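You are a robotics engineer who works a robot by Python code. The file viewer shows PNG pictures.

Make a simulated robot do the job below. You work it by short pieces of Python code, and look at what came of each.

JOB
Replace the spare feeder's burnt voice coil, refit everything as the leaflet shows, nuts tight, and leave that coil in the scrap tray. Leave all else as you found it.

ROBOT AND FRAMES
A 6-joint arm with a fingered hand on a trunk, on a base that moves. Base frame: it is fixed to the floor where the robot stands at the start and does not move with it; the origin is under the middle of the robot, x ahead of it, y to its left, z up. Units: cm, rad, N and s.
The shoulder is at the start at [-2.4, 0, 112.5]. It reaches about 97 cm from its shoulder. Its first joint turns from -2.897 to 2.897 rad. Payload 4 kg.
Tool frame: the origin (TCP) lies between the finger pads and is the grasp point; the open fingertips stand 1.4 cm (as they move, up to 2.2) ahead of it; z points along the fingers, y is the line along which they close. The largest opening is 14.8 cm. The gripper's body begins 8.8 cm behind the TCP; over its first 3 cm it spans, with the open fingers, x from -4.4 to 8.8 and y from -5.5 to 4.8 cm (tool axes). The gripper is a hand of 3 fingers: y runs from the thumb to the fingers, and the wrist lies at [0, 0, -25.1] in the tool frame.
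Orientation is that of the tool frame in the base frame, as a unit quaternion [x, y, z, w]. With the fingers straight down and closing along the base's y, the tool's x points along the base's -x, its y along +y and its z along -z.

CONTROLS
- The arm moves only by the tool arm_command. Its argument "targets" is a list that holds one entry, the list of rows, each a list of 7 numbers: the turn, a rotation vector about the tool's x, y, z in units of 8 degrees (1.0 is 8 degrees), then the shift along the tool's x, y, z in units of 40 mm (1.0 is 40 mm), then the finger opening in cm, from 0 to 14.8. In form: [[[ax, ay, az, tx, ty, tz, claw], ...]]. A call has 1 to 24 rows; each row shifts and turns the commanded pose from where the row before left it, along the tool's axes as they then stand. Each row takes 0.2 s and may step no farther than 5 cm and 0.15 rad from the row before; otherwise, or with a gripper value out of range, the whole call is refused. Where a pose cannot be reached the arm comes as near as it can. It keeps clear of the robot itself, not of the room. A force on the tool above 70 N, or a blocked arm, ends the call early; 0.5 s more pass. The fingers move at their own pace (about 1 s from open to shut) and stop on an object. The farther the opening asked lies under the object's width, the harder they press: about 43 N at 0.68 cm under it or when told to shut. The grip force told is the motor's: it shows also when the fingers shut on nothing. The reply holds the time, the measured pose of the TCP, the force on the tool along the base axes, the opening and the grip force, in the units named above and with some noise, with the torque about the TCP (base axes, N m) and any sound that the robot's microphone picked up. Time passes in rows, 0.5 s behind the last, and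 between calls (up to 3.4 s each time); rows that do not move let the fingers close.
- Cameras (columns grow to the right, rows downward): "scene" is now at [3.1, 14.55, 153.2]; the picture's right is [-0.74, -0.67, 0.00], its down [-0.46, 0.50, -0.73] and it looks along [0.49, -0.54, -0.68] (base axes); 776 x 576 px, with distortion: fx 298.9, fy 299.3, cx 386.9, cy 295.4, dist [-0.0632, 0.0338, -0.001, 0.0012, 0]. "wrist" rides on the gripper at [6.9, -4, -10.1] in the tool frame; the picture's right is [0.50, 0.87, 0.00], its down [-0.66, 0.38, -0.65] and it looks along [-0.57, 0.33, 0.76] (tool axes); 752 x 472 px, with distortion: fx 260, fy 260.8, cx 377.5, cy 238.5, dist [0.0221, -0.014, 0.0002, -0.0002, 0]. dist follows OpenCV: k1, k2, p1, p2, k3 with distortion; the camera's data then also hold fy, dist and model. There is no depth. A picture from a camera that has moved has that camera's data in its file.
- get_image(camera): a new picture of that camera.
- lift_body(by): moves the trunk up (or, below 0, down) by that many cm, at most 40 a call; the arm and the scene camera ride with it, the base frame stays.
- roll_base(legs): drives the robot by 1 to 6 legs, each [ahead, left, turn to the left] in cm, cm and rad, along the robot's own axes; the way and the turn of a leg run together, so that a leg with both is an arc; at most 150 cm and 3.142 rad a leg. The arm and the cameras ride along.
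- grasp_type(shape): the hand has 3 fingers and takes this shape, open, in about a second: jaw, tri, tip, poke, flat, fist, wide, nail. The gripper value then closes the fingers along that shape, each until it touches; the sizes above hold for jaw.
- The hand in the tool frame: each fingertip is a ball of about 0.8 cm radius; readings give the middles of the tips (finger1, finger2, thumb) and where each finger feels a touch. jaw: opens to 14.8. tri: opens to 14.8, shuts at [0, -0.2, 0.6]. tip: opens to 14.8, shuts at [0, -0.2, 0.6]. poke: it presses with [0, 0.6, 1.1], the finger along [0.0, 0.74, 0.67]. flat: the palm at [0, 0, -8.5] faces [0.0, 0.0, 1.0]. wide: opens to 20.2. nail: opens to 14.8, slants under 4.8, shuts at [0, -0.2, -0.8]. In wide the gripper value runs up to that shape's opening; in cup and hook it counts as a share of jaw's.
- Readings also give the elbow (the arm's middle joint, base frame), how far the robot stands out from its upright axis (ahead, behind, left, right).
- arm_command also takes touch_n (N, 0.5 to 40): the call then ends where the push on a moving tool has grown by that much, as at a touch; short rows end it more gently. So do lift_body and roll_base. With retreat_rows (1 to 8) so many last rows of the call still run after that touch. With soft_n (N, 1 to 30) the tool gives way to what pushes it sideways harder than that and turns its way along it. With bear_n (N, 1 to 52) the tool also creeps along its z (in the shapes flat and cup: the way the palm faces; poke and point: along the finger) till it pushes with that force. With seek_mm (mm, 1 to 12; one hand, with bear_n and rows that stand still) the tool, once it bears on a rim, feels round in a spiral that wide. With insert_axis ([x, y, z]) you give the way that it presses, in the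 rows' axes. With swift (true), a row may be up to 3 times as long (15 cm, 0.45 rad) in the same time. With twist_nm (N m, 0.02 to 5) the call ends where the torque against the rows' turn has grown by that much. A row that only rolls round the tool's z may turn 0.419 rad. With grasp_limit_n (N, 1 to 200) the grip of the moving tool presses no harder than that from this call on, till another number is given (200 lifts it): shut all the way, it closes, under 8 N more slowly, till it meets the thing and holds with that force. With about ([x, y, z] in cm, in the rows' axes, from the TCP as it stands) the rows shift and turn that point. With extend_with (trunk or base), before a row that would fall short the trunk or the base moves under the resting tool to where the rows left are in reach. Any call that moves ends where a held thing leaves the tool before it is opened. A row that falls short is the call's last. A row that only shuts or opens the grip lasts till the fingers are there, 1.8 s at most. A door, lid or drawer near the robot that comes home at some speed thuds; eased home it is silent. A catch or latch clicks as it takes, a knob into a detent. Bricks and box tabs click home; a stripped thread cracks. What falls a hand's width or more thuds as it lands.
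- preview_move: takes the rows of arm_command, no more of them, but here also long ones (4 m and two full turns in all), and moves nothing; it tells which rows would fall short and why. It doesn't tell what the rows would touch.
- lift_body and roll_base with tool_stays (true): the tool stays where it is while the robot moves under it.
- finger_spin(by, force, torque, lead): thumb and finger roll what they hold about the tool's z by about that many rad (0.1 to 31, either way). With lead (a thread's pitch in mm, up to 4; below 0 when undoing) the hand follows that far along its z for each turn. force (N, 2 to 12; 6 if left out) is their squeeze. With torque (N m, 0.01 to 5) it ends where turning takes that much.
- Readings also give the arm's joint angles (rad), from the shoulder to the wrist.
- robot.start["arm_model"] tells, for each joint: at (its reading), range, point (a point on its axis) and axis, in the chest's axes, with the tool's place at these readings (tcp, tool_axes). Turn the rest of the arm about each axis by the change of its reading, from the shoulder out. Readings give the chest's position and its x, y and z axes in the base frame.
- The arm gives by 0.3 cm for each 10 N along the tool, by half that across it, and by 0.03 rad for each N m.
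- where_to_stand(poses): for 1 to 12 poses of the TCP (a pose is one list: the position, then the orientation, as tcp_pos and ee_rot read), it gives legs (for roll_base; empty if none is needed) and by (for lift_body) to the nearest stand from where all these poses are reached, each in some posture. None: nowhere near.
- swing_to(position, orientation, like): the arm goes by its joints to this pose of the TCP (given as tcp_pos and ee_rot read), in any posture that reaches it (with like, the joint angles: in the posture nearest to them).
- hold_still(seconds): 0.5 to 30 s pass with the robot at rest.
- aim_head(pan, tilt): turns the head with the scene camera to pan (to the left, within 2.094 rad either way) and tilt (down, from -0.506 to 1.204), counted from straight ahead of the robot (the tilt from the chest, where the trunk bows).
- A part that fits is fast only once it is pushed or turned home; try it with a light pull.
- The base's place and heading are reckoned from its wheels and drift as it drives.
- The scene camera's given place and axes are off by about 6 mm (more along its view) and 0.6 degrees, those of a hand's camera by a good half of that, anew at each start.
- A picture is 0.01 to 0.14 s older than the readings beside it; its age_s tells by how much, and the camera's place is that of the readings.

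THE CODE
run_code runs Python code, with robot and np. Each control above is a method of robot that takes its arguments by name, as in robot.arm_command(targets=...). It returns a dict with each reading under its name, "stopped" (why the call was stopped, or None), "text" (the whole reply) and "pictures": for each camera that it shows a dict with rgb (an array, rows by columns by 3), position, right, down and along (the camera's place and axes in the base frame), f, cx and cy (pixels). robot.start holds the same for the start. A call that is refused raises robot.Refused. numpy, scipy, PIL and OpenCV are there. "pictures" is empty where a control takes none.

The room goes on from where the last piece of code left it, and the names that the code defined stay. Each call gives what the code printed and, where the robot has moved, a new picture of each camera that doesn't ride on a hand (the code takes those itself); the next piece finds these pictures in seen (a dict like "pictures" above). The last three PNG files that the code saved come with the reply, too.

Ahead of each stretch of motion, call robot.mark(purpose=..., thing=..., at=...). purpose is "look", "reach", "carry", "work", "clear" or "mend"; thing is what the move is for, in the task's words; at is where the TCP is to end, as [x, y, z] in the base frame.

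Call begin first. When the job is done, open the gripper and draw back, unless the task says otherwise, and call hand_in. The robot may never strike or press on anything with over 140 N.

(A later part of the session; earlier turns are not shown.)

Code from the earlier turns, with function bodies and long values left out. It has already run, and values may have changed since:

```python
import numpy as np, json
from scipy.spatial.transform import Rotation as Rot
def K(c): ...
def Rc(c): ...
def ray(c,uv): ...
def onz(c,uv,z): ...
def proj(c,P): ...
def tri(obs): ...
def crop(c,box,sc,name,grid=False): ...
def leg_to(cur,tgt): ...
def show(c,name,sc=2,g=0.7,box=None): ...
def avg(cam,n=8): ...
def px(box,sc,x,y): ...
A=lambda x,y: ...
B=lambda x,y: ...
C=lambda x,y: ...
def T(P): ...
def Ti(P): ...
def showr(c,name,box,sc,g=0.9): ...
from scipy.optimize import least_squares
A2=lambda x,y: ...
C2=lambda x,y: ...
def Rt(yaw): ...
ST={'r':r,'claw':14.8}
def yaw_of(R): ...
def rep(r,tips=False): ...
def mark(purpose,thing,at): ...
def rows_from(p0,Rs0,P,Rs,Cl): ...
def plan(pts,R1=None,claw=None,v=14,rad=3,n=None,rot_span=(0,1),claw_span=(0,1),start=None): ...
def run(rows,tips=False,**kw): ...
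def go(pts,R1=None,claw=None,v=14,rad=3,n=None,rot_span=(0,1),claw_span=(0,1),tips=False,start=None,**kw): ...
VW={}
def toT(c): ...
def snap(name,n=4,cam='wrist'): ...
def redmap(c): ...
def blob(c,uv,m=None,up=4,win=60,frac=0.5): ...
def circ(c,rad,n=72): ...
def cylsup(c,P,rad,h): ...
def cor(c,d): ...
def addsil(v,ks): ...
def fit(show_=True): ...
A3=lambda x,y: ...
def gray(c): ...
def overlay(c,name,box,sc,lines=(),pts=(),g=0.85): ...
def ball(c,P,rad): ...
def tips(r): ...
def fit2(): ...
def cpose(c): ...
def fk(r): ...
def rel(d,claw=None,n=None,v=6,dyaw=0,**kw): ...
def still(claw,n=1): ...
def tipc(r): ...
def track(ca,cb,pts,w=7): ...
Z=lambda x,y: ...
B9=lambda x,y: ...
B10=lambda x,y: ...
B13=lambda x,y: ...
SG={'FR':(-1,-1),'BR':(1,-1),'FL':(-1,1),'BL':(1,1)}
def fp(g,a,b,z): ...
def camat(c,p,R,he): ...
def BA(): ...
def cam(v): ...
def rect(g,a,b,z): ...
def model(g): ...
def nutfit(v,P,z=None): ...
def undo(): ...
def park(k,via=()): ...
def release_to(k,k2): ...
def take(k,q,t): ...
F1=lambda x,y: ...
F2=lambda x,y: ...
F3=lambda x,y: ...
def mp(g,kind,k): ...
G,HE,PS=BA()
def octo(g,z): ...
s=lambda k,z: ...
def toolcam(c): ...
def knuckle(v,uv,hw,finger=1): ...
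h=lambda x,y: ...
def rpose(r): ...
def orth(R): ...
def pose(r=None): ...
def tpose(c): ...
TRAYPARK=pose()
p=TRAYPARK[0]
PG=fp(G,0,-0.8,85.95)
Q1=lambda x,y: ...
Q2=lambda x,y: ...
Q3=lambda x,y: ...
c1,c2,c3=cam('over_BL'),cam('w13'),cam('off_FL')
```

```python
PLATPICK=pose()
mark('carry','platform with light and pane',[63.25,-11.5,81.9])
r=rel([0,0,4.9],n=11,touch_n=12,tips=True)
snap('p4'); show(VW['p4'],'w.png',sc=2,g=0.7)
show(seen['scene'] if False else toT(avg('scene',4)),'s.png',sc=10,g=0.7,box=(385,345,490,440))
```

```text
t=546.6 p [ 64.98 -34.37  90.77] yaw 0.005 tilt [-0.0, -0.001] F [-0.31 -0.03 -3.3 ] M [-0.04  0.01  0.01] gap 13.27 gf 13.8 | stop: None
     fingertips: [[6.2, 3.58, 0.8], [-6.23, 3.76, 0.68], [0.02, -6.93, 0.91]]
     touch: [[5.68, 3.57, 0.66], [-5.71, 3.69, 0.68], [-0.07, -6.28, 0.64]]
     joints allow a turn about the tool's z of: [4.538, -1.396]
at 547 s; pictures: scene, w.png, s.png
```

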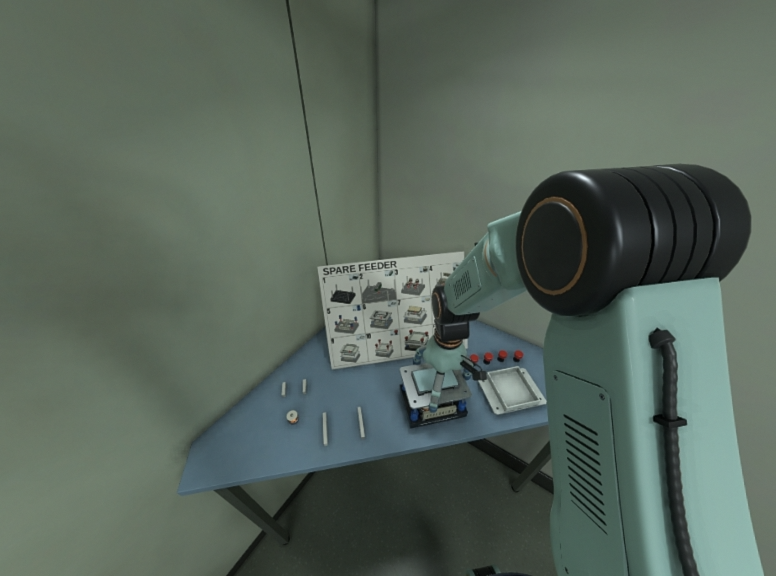

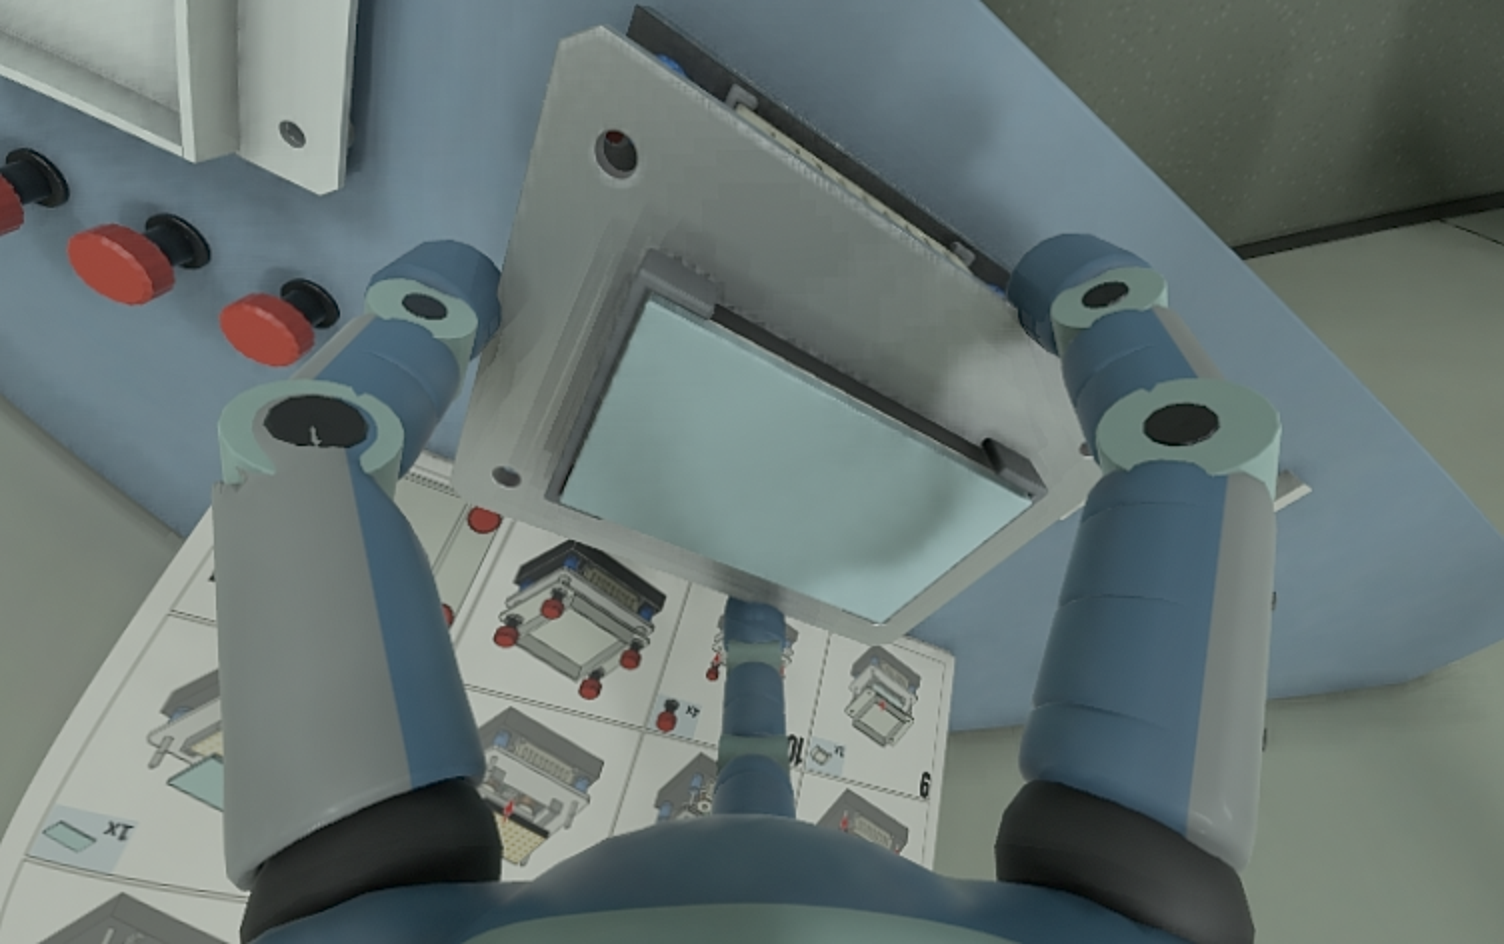

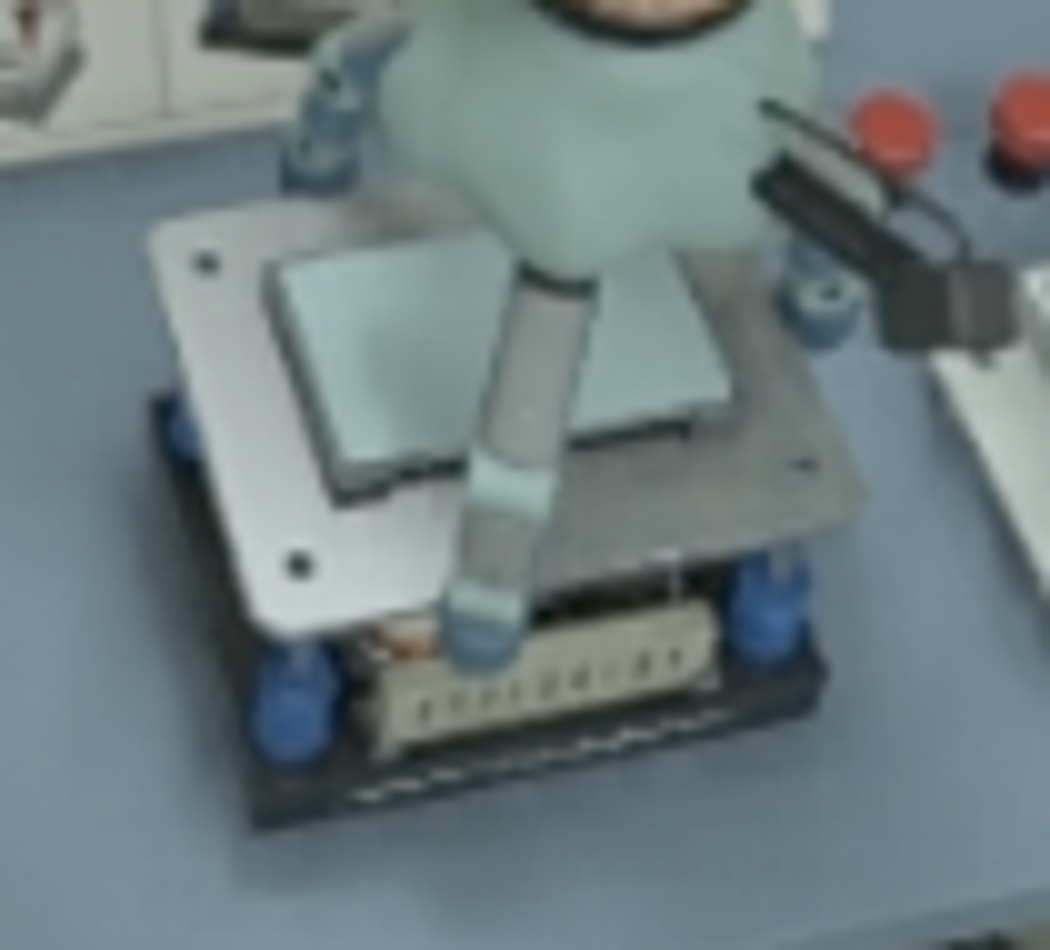

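```python
go([[64.9,-33,91.8],[63.25,-11.7,91.8],[63.25,-11.7,83.0]],G['yaw'],v=12,rad=4,tips=True)
snap('p5')
if not ST['r']['stopped']: r=rel([0,0,-1.5],n=8,touch_n=4,tips=True)
snap('p6'); show(VW['p6'],'w.png',sc=2,g=0.7)
show(toT(avg('scene',4)),'s.png',sc=12,g=0.7,box=(385,350,490,440))
```

```text
t=549.9 p [ 63.24 -11.72  82.99] yaw 0.005 tilt [-0.002, -0.002] F [ 0.05 -1.3  -3.9 ] M [-0.04 -0.01 -0.01] gap 13.27 gf 13.4 | stop: None
     fingertips: [[6.15, 3.62, 0.88], [-6.38, 3.7, 0.67], [0.03, -6.85, 0.8]]
     touch: [[5.48, 3.54, 0.65], [-5.8, 3.67, 0.54], [-0.03, -6.31, 0.69]]
     joints allow a turn about the tool's z of: [4.014, -1.92]
t=551.7 p [ 63.3  -11.66  82.05] yaw 0.005 tilt [-0.001, -0.002] F [-0.38 -0.61 -2.  ] M [-0.05 -0.02  0.  ] gap 13.19 gf 14.5 | stop: stopped in row 7: the force on the tool changed by as much as was asked; the commanded pose now lies on the row's line, as far along as the tool got
     fingertips: [[6.15, 3.62, 0.88], [-6.17, 3.7, 0.7], [0.03, -6.85, 0.8]]
     touch: [[5.56, 3.63, 0.67], [-5.76, 3.63, 0.54], [0.07, -6.32, 0.62]]
     joints allow a turn about the tool's z of: [4.014, -1.92]
     stopped in row 7: the force on the tool changed by as much as was asked; the commanded pose now lies on the row's line, as far along as the tool got
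at 552 s; pictures: scene, w.png, s.png
```

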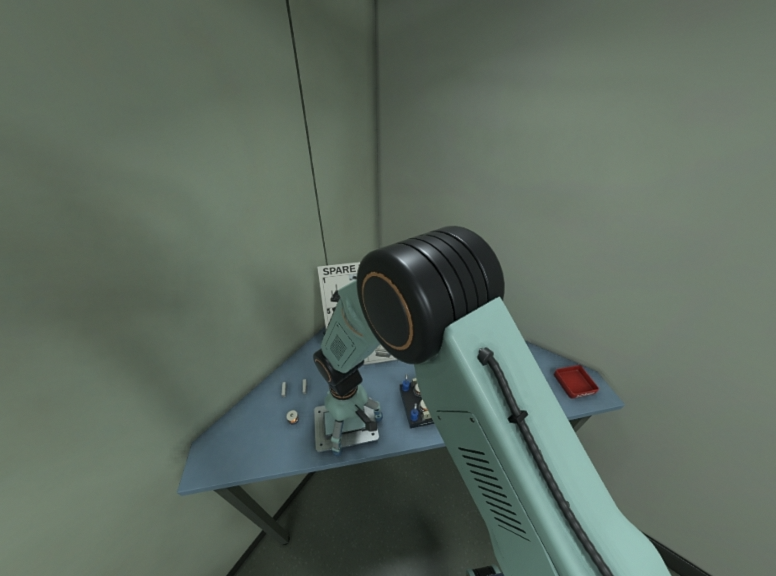

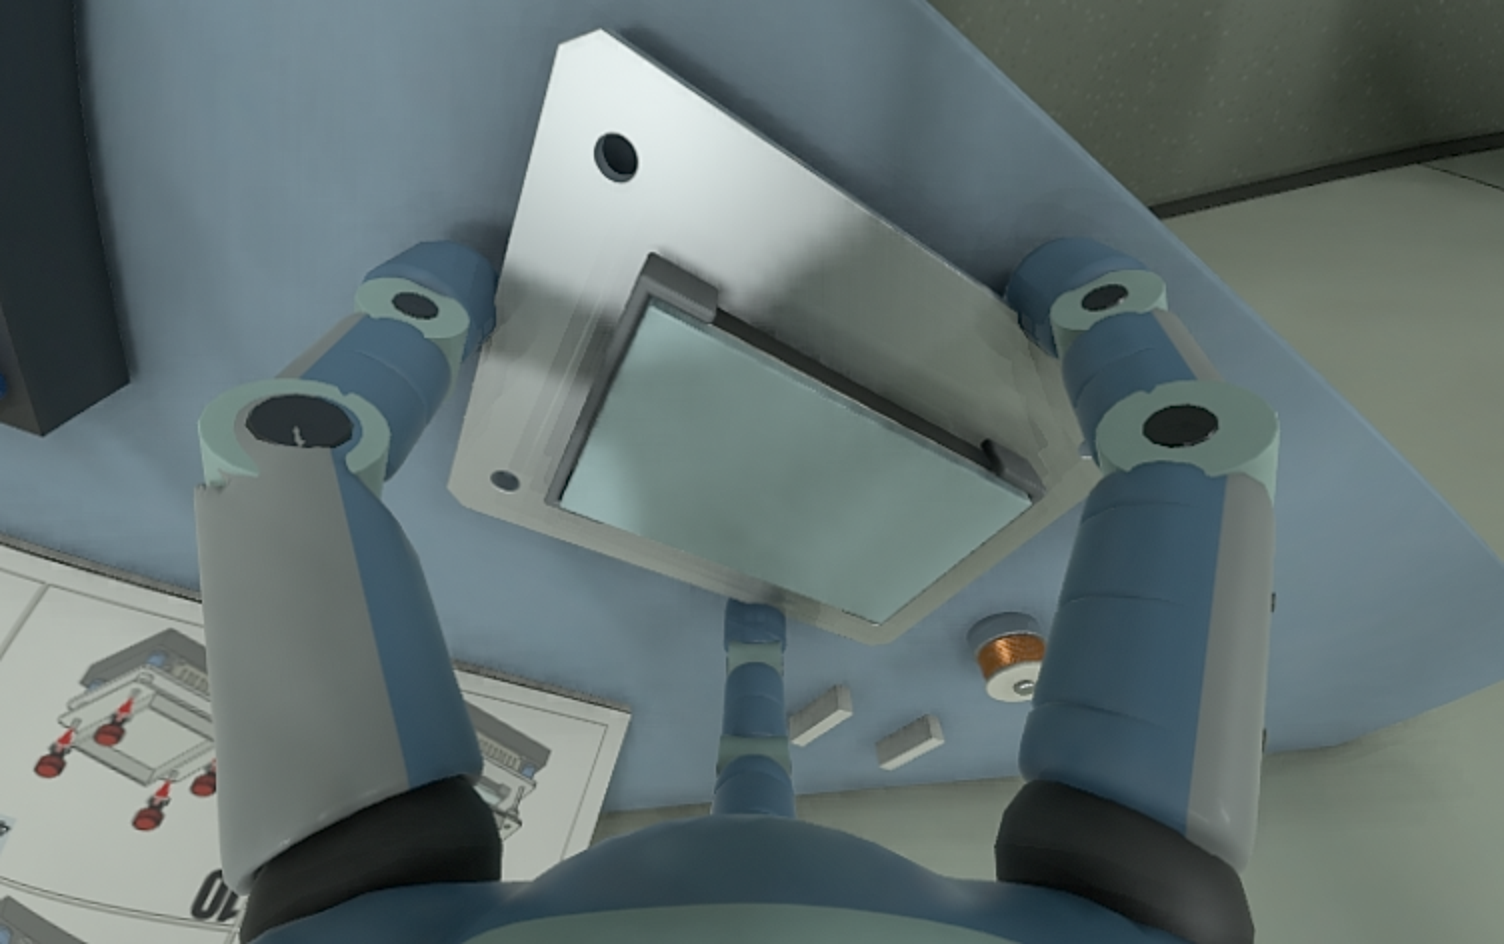

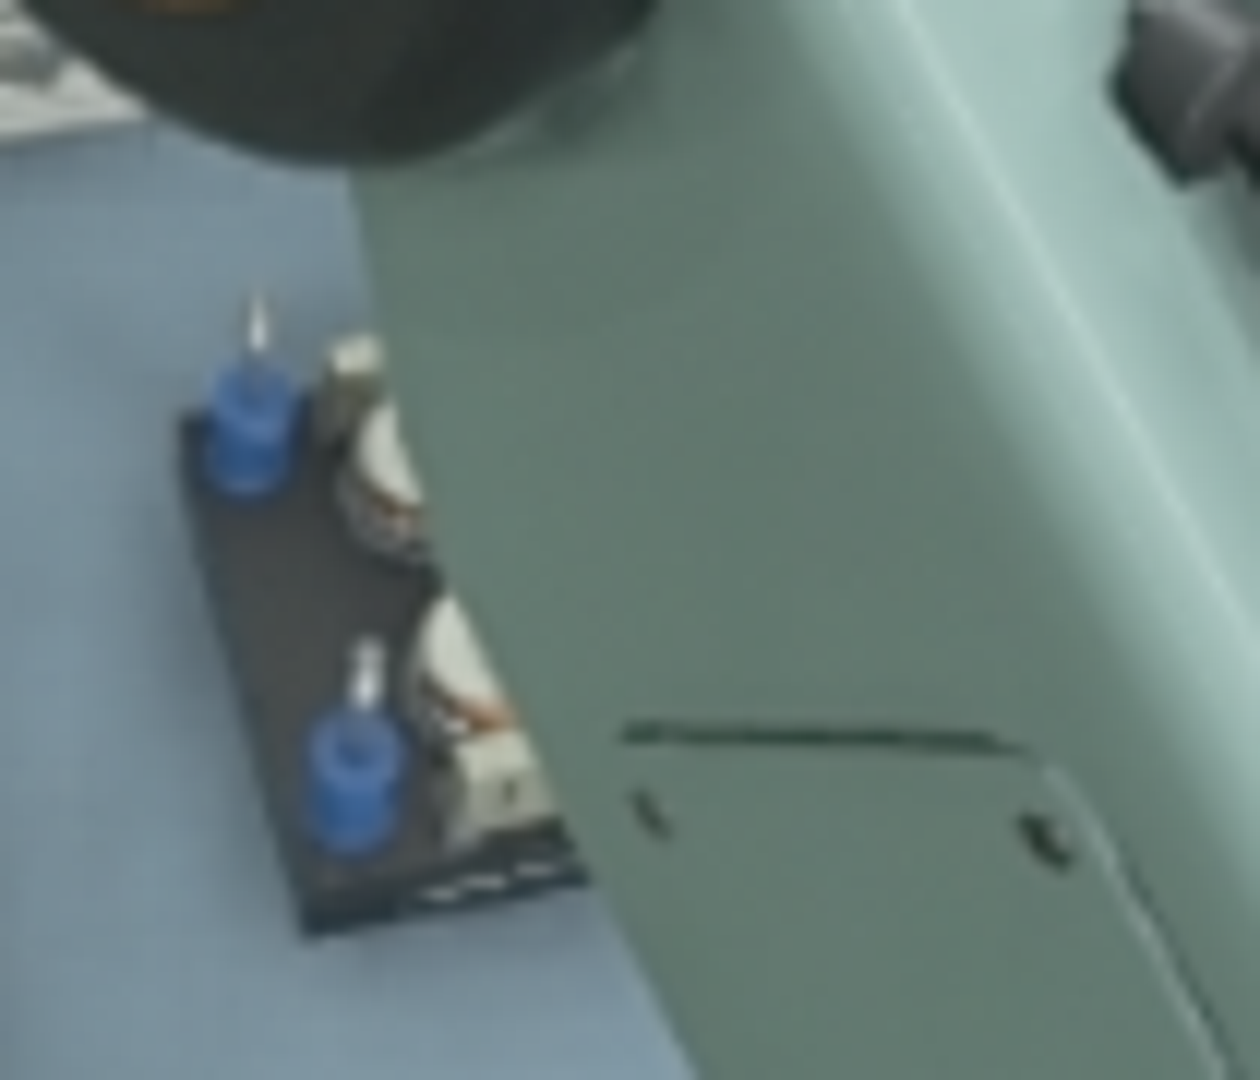

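```python
PLATPARK=pose(); p=PLATPARK[0]
mark('clear','platform with light and pane',[p[0],p[1],86])
run([[0,0,0,0,0,0.015,12.3],[0,0,0,0,0,0,14.8],[0,0,0,0,0,0,14.8]],tips=True); snap('p7')
mark('reach','burnt voice coil',[63.5,-36,93])
go([[p[0],p[1],94],[63.5,-36,94]],G['yaw'],5.0,v=15,rad=5,claw_span=(0.3,0.9))
snap('c1'); show(VW['c1'],'w.png',sc=2,g=0.7)
show(VW['c1'],'a.png',sc=6,g=0.6,box=(270,50,520,290))
```

```text
t=553.2 p [ 63.25 -11.83  81.92] yaw 0.004 tilt [-0.001, -0.0] F [-0.72 -0.11 -0.3 ] M [-0.   -0.01  0.02] gap 14.77 gf 0.0 | stop: None
     mean force: [-0.3, 0.14, 0.43]
     fingertips: [[7.12, 4.1, 0.57], [-7.12, 4.11, 0.57], [0.02, -8.17, 0.67]]
     joints allow a turn about the tool's z of: [4.014, -1.92]
t=556.3 p [ 63.5  -35.92  94.03] yaw 0.006 tilt [-0.001, 0.001] F [ 0.16  0.62 -0.3 ] M [ 0.    0.02 -0.02] gap 5.19 gf 0.1 | stop: None
     joints allow a turn about the tool's z of: [4.538, -1.222]
at 556 s; pictures: scene, w.png, a.png
```

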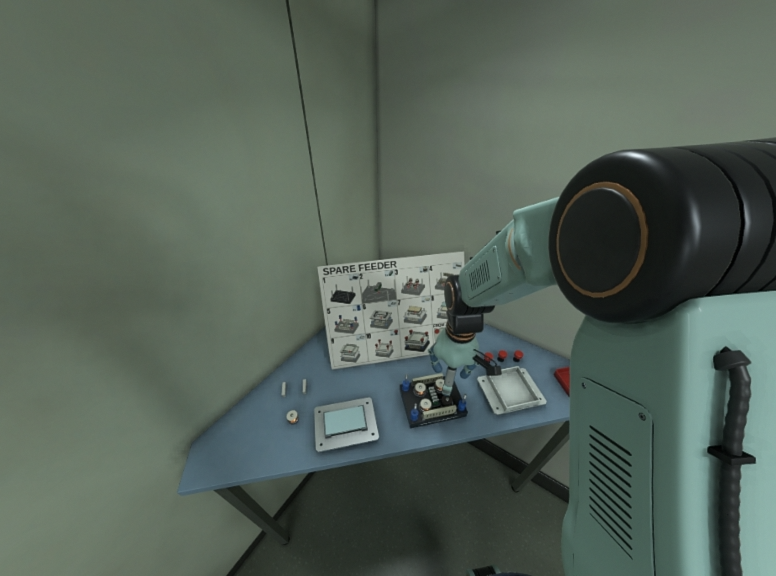

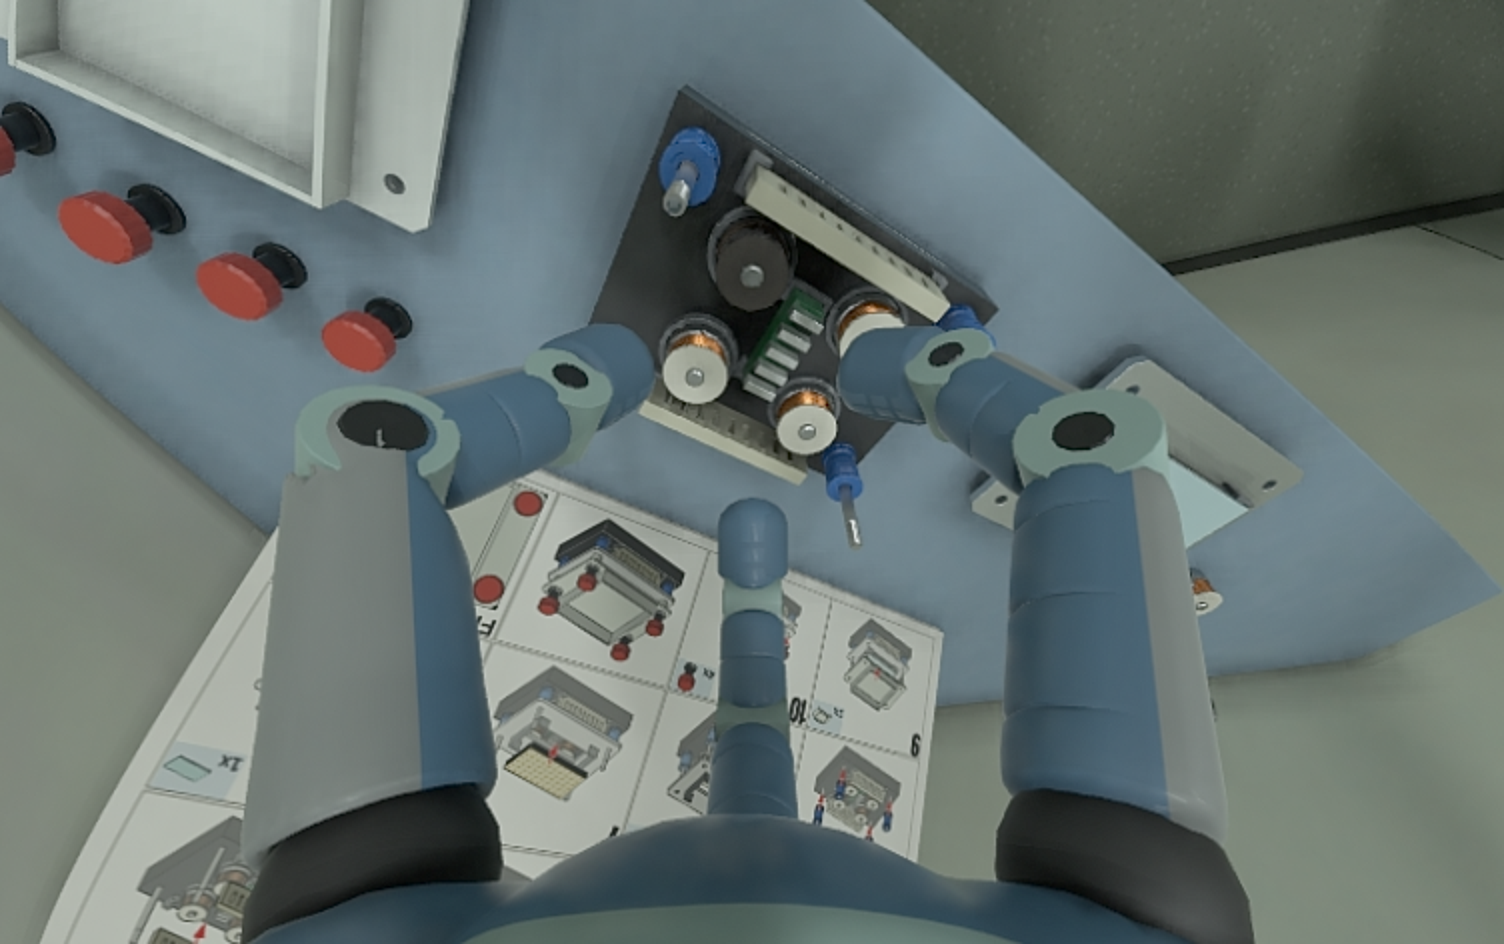

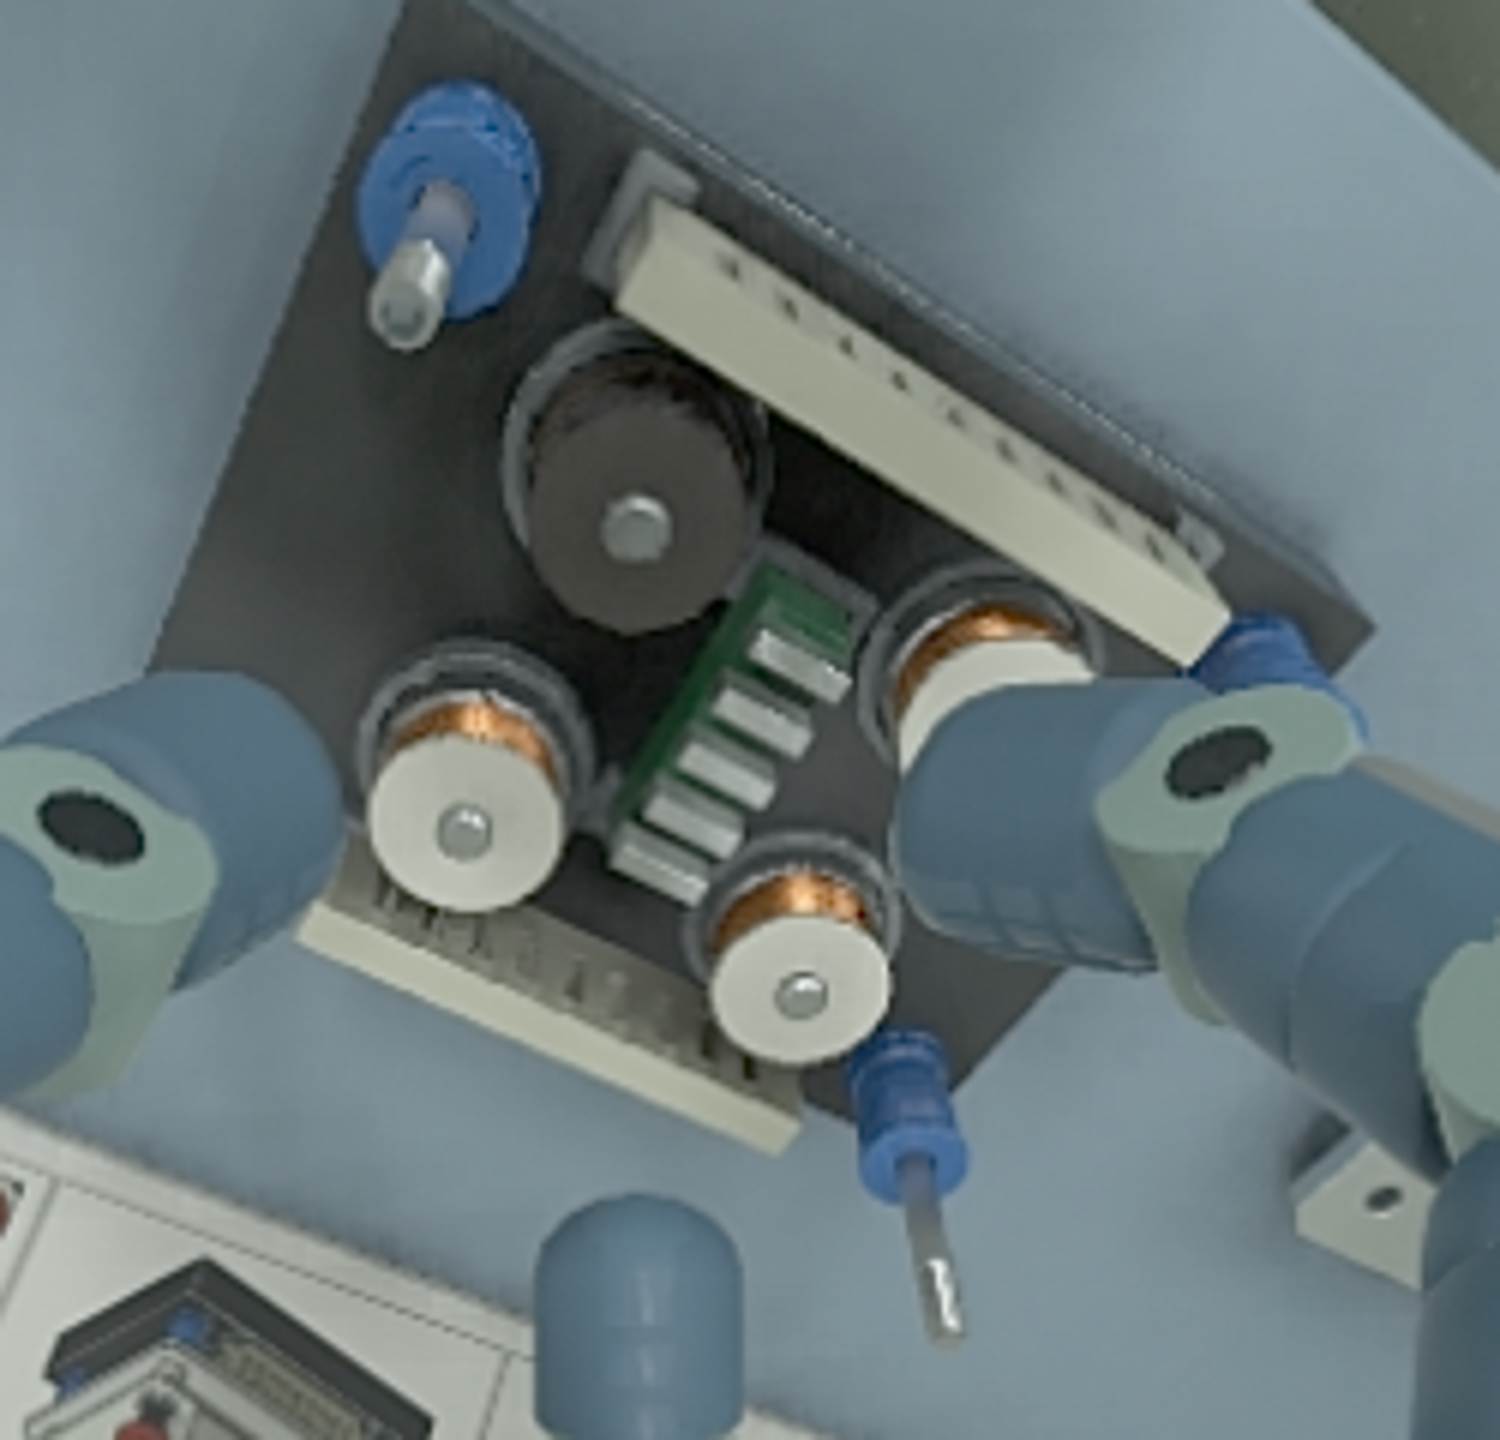

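```python
K1=lambda x,y:px((270,50),6,x,y); c=cam('c1')
print('check studs',proj(c,mp(G,'s','FR'))[0]-K1(402,318),proj(c,mp(G,'s','BL'))[0]-K1(944,1335),proj(c,mp(G,'b1','FL'))[0]-K1(1378,628))
def symfit(obs,x0):
    f=lambda x:np.concatenate([proj(c,fp(G,sa*x[i],sb*x[j],x[-1]))[0]-uv for sa,i,sb,j,uv in obs])
    s=least_squares(f,x0); return s.x,np.abs(s.fun).max()
print('pins',symfit([(-1,0,-1,1,K1(636,530)),(1,0,-1,1,K1(464,833)),(1,0,1,1,K1(802,997))],[2.3,2.7,85]))
print('discs',symfit([(1,0,-1,1,K1(467,821)),(1,0,1,1,K1(801,988)),(-1,0,-1,1,K1(638,519))],[2.3,2.7,85]))
print('side',symfit([(-1,0,-1,2,K1(664,200)),(-1,1,-1,2,K1(615,305)),(-1,1,1,2,K1(1183,667)),(-1,0,1,2,K1(1231,617)),(1,1,-1,2,K1(315,902)),(1,0,-1,2,K1(296,938)),(1,0,1,2,K1(776,1156)),(1,1,1,2,K1(803,1125))],[5,4.2,4,84.5]))
print('fins',symfit([(-1,0,-1,1,K1(765,635)),(-1,0,1,1,K1(852,680)),(1,0,-1,1,K1(608,865)),(1,0,1,1,K1(693,903))],[2,.7,84]))
print('rings',symfit([(-1,0,-1,1,K1(637,462)),(1,0,-1,1,K1(477,752)),(1,0,1,1,K1(793,928))],[2.3,2.7,83]))
```

```text
check studs [-0.27 -1.03] [0.66 1.08] [0.12 0.09]
pins (array([ 2.38,  2.79, 85.01]), np.float64(0.17958496434215476))
discs (array([ 2.4 ,  2.79, 84.71]), np.float64(0.37555357714978754))
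side (array([ 5.34,  4.4 ,  4.21, 84.96]), np.float64(3.062529501139778))
fins (array([ 1.99,  0.68, 84.68]), np.float64(0.7130670718360648))
rings (array([ 2.43,  2.85, 82.8 ]), np.float64(1.2245396925771104))
at 556 s; pictures: none, as the robot has not moved
```

```python
def sidefit():
    ob=[(-1,0,-1,K1(664,200)),(-1,1,-1,K1(615,305)),(-1,1,1,K1(1183,667)),(-1,0,1,K1(1231,617)),(1,1,-1,K1(315,902)),(1,0,-1,K1(296,938)),(1,0,1,K1(776,1156)),(1,1,1,K1(803,1125))]
    for z in (84.3,84.6,84.9):
        print(z,[ (onz(c,uv,z)[:2]-[G['cx'],G['cy']]).round(2).tolist() for *_,uv in ob])
sidefit()
CA,CB,ZC=2.39,2.79,84.71
L=[circ(fp(G,sa*CA,sb*CB,ZC),1.3) for sa,sb in SG.values()]+[circ(fp(G,sa*CA,sb*CB,82.9),r_) for sa,sb in SG.values() for r_ in (1.45,1.7)]+[rect(G,2,.7,84.68)]
overlay(c,'a.png',(270,50,520,290),6,L,g=0.55)
show(VW['p6'],'b.png',sc=14,g=0.7,box=(470,295,540,360))
```

```text
84.3 [[-5.41, -4.19], [-4.23, -4.14], [-4.25, 4.53], [-5.07, 4.59], [4.95, -4.06], [5.69, -4.07], [5.72, 4.61], [4.91, 4.62]]
84.6 [[-5.45, -4.22], [-4.29, -4.17], [-4.31, 4.37], [-5.12, 4.43], [4.75, -4.1], [5.48, -4.1], [5.5, 4.45], [4.71, 4.46]]
84.9 [[-5.49, -4.25], [-4.35, -4.2], [-4.37, 4.2], [-5.17, 4.27], [4.55, -4.13], [5.26, -4.13], [5.29, 4.29], [4.51, 4.3]]
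at 556 s; pictures: a.png, b.png
```

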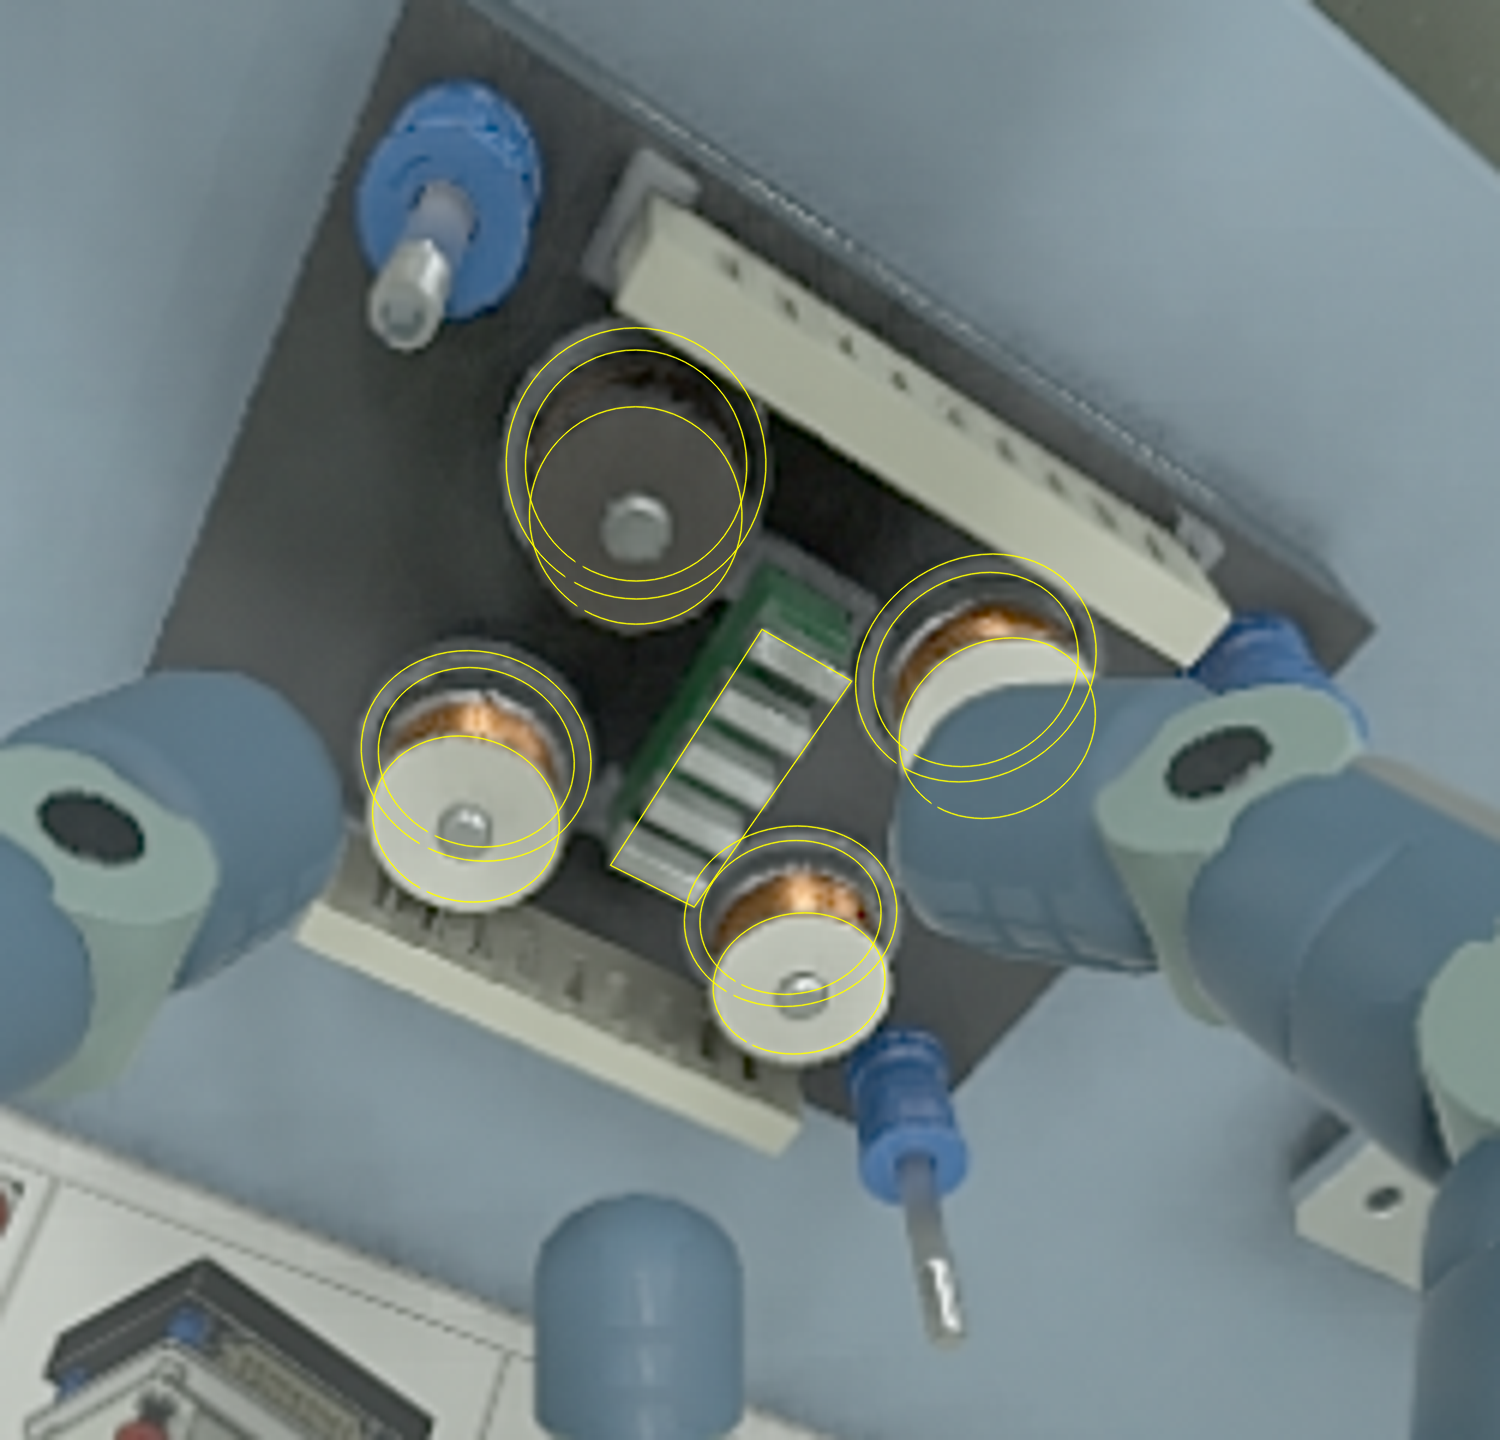

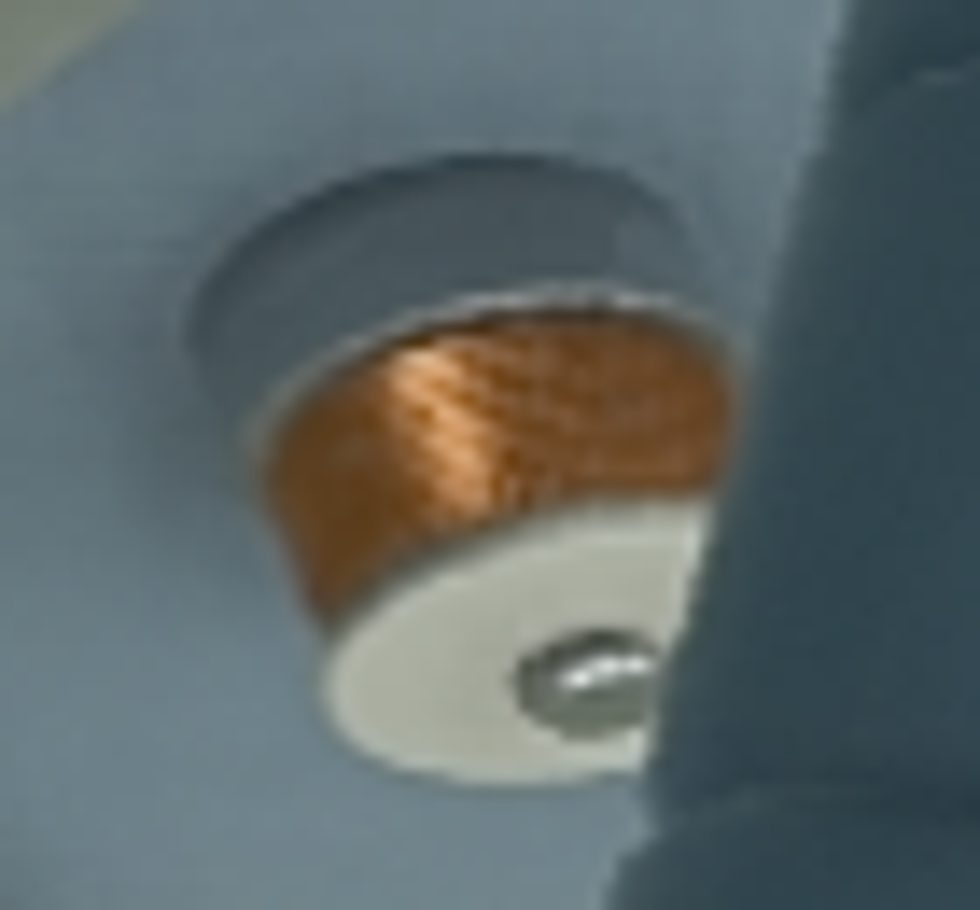

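```python
show(VW['c1'],'a.png',sc=14,g=0.5,box=(345,95,445,210))
for z in (82.9,83.3,83.7,84.1): print(z,[(onz(c,K1(*u),z)[:2]-[G['cx'],G['cy']]).round(2).tolist() for u in [(770,570),(855,615),(765,600),(850,645),(612,808),(762,532),(880,605)]])
FT=np.array([1.74,2.96,4.38,8.28]); FD=np.array([[3.45,-.74],[4.58,-.89],[5.88,-1.19],[7.88,-1.5]]); FM=np.array([[4.83,-4.],[5.61,-4.25],[6.36,-4.63],[6.68,-4.84]])
TT=np.array([1.78,2.99,4.6,8.15]); TD=np.array([[2.93,-1.29],[3.98,-1.42],[5.46,-1.49],[7.92,-1.56]]); TM=np.array([[5.08,-4.03],[5.86,-4.27],[6.63,-4.71],[6.68,-4.75]])
UD=[np.array([.866,.5,0]),np.array([-.866,.5,0]),np.array([0,-1.,0])]
def fpts(i,r_):
    t,D,M=(FT,FD,FM) if i<2 else (TT,TD,TM)
    ip=lambda A:np.array([np.interp(r_,t,A[:,0]),np.interp(r_,t,A[:,1])])
    a,b,m=np.array([r_,.6]),ip(D),ip(M)
    q=np.r_[np.linspace(a,b,7),np.linspace(b,m,7)[1:]]
    return np.outer(q[:,0],UD[i])+np.outer(q[:,1],[0,0,1])
def dbox(P,lo,hi): return np.linalg.norm(np.maximum(0,np.maximum(np.array(lo)-P,P-np.array(hi))),axis=1)-np.maximum(0,np.min(np.minimum(P-np.array(lo),np.array(hi)-P),axis=1))
def dcyl(P,cx,cy,r_,top):
    a=np.hypot(P[:,0]-cx,P[:,1]-cy)-r_; b=P[:,2]-top; return np.hypot(np.maximum(a,0),np.maximum(b,0))+np.minimum(0,np.maximum(a,b))
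def obst(P,side=True):   # coordinates from the burnt coil's axis
    d={'fins':dbox(P,[.4,2.1,80],[4.4,3.5,84.7]),'board':dbox(P,[0.05,2.0,80],[4.7,3.6,84.0]),'BR':dcyl(P,4.78,0,1.38,84.8),'FL':dcyl(P,0,5.58,1.38,84.8),
       'spacer':dcyl(P,-1.81,-3.41,.92,85.3),'stud':dcyl(P,-1.81,-3.41,.3,88.95),'stud2':dcyl(P,6.6,-3.41,.3,88.95),'sp2':dcyl(P,6.6,-3.41,.92,85.3)}
    if side: d['side']=dbox(P,[-2.95,-1.43,80],[-2.0,7,84.96])
    return {k:v.min()-0.8 for k,v in d.items()}
def tiltR(az,t): return Rot.from_rotvec(t*np.array([-np.sin(az),np.cos(az),0])).as_matrix()   # hand's body leans toward az
res=[]
for side in (True,False):
  best=[]
  for yaw in np.radians(np.arange(-240,70,3)):
    for az,t in [(0,0)]+[(a,b) for a in np.radians(np.arange(0,360,45)) for b in (.1,.2)]:
        R=tiltR(az,t)@Rt(yaw); tp=np.array([fpts(i,2.15)[0] for i in range(3)])@R.T
        o=np.array([0,0,84.55-tp[:,2].max()])-np.r_[tp.mean(0)[:2],0]
        P=np.concatenate([fpts(i,r_) for i in range(3) for r_ in(2.1,2.45)])@R.T+o
        d=obst(P,side); k=min(d,key=d.get); best.append((round(d[k],2),k,round(np.degrees(yaw)),round(np.degrees(az)),t))
  print('3 fingers, side plate',side,sorted(best)[::-1][:5],[b for b in sorted(best)[::-1] if b[4]==0][:3])
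def pinch(third,ax,t,zt=84.35,sgn=1):
    # ax: direction of the third finger; t: tilt about the pinch axis that raises it
    base={0:np.radians(150),1:np.radians(30),2:np.radians(270)}[third]
    R=tiltR(ax+np.pi,t)@Rt(ax-base); two=[i for i in range(3) if i!=third]
    rr=2.1/.866; mid=np.mean([fpts(i,rr)[0] for i in two],0); o=np.array([0,0,zt])-R@mid
    P=np.concatenate([fpts(i,r_) for i in range(3) for r_ in(2.1,rr,2.85)])@R.T+o
    return obst(P),R,o
for third in range(3):
    best=[]
    for ax in np.radians(np.r_[np.arange(180,230,2),np.arange(0,50,2)]):
        for t in np.arange(.2,.62,.04):
            d,_,_=pinch(third,ax,t); k=min(d,key=d.get); best.append((round(d[k],2),k,round(np.degrees(ax)),round(t,2)))
    print('pinch, free finger',third,sorted(best)[::-1][:6])
```

```text
82.9 [[-2.17, -0.57], [-2.24, 0.8], [-1.79, -0.4], [-1.85, 0.99], [2.07, -0.66], [-2.55, -0.94], [-2.53, 1.02]]
83.3 [[-2.29, -0.67], [-2.36, 0.67], [-1.91, -0.51], [-1.98, 0.85], [1.87, -0.76], [-2.66, -1.04], [-2.64, 0.88]]
83.7 [[-2.4, -0.78], [-2.47, 0.54], [-2.04, -0.62], [-2.1, 0.72], [1.68, -0.87], [-2.76, -1.14], [-2.75, 0.75]]
84.1 [[-2.52, -0.88], [-2.59, 0.41], [-2.16, -0.73], [-2.22, 0.59], [1.48, -0.97], [-2.87, -1.24], [-2.86, 0.61]]
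3 fingers, side plate True [(np.float64(-0.32), 'BR', -42, 90, 0.1), (np.float64(-0.4), 'side', -42, 135, 0.2), (np.float64(-0.4), 'side', -45, 90, 0.1), (np.float64(-0.4), 'side', -45, 0, 0), (np.float64(-0.41), 'spacer', -39, 90, 0.1)] [(np.float64(-0.4), 'side', -45, 0, 0), (np.float64(-0.43), 'spacer', -42, 0, 0), (np.float64(-0.51), 'spacer', -39, 0, 0)]
3 fingers, side plate False [(np.float64(0.09), 'spacer', -240, 270, 0.2), (np.float64(0.05), 'fins', -240, 270, 0.1), (np.float64(0.03), 'spacer', -240, 225, 0.1), (np.float64(0.02), 'fins', 0, 270, 0.2), (np.float64(0.02), 'fins', -120, 270, 0.2)] [(np.float64(0.01), 'fins', -3, 0, 0), (np.float64(0.01), 'fins', -240, 0, 0), (np.float64(-0.08), 'spacer', -123, 0, 0)]
pinch, free finger 0 [(np.float64(-0.09), 'side', 216, np.float64(0.4)), (np.float64(-0.12), 'side', 216, np.float64(0.36)), (np.float64(-0.16), 'side', 218, np.float64(0.36)), (np.float64(-0.16), 'side', 218, np.float64(0.32)), (np.float64(-0.16), 'FL', 216, np.float64(0.44)), (np.float64(-0.16), 'FL', 214, np.float64(0.4))]
pinch, free finger 1 [(np.float64(0.18), 'fins', 208, np.float64(0.52)), (np.float64(0.13), 'side', 210, np.float64(0.52)), (np.float64(0.13), 'fins', 208, np.float64(0.56)), (np.float64(0.12), 'side', 210, np.float64(0.6)), (np.float64(0.12), 'side', 210, np.float64(0.56)), (np.float64(0.12), 'side', 210, np.float64(0.48))]
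pinch, free finger 2 [(np.float64(-0.09), 'side', 216, np.float64(0.4)), (np.float64(-0.12), 'side', 216, np.float64(0.36)), (np.float64(-0.16), 'side', 218, np.float64(0.36)), (np.float64(-0.16), 'side', 218, np.float64(0.32)), (np.float64(-0.16), 'FL', 216, np.float64(0.44)), (np.float64(-0.16), 'FL', 214, np.float64(0.4))]
at 556 s; pictures: a.png
```

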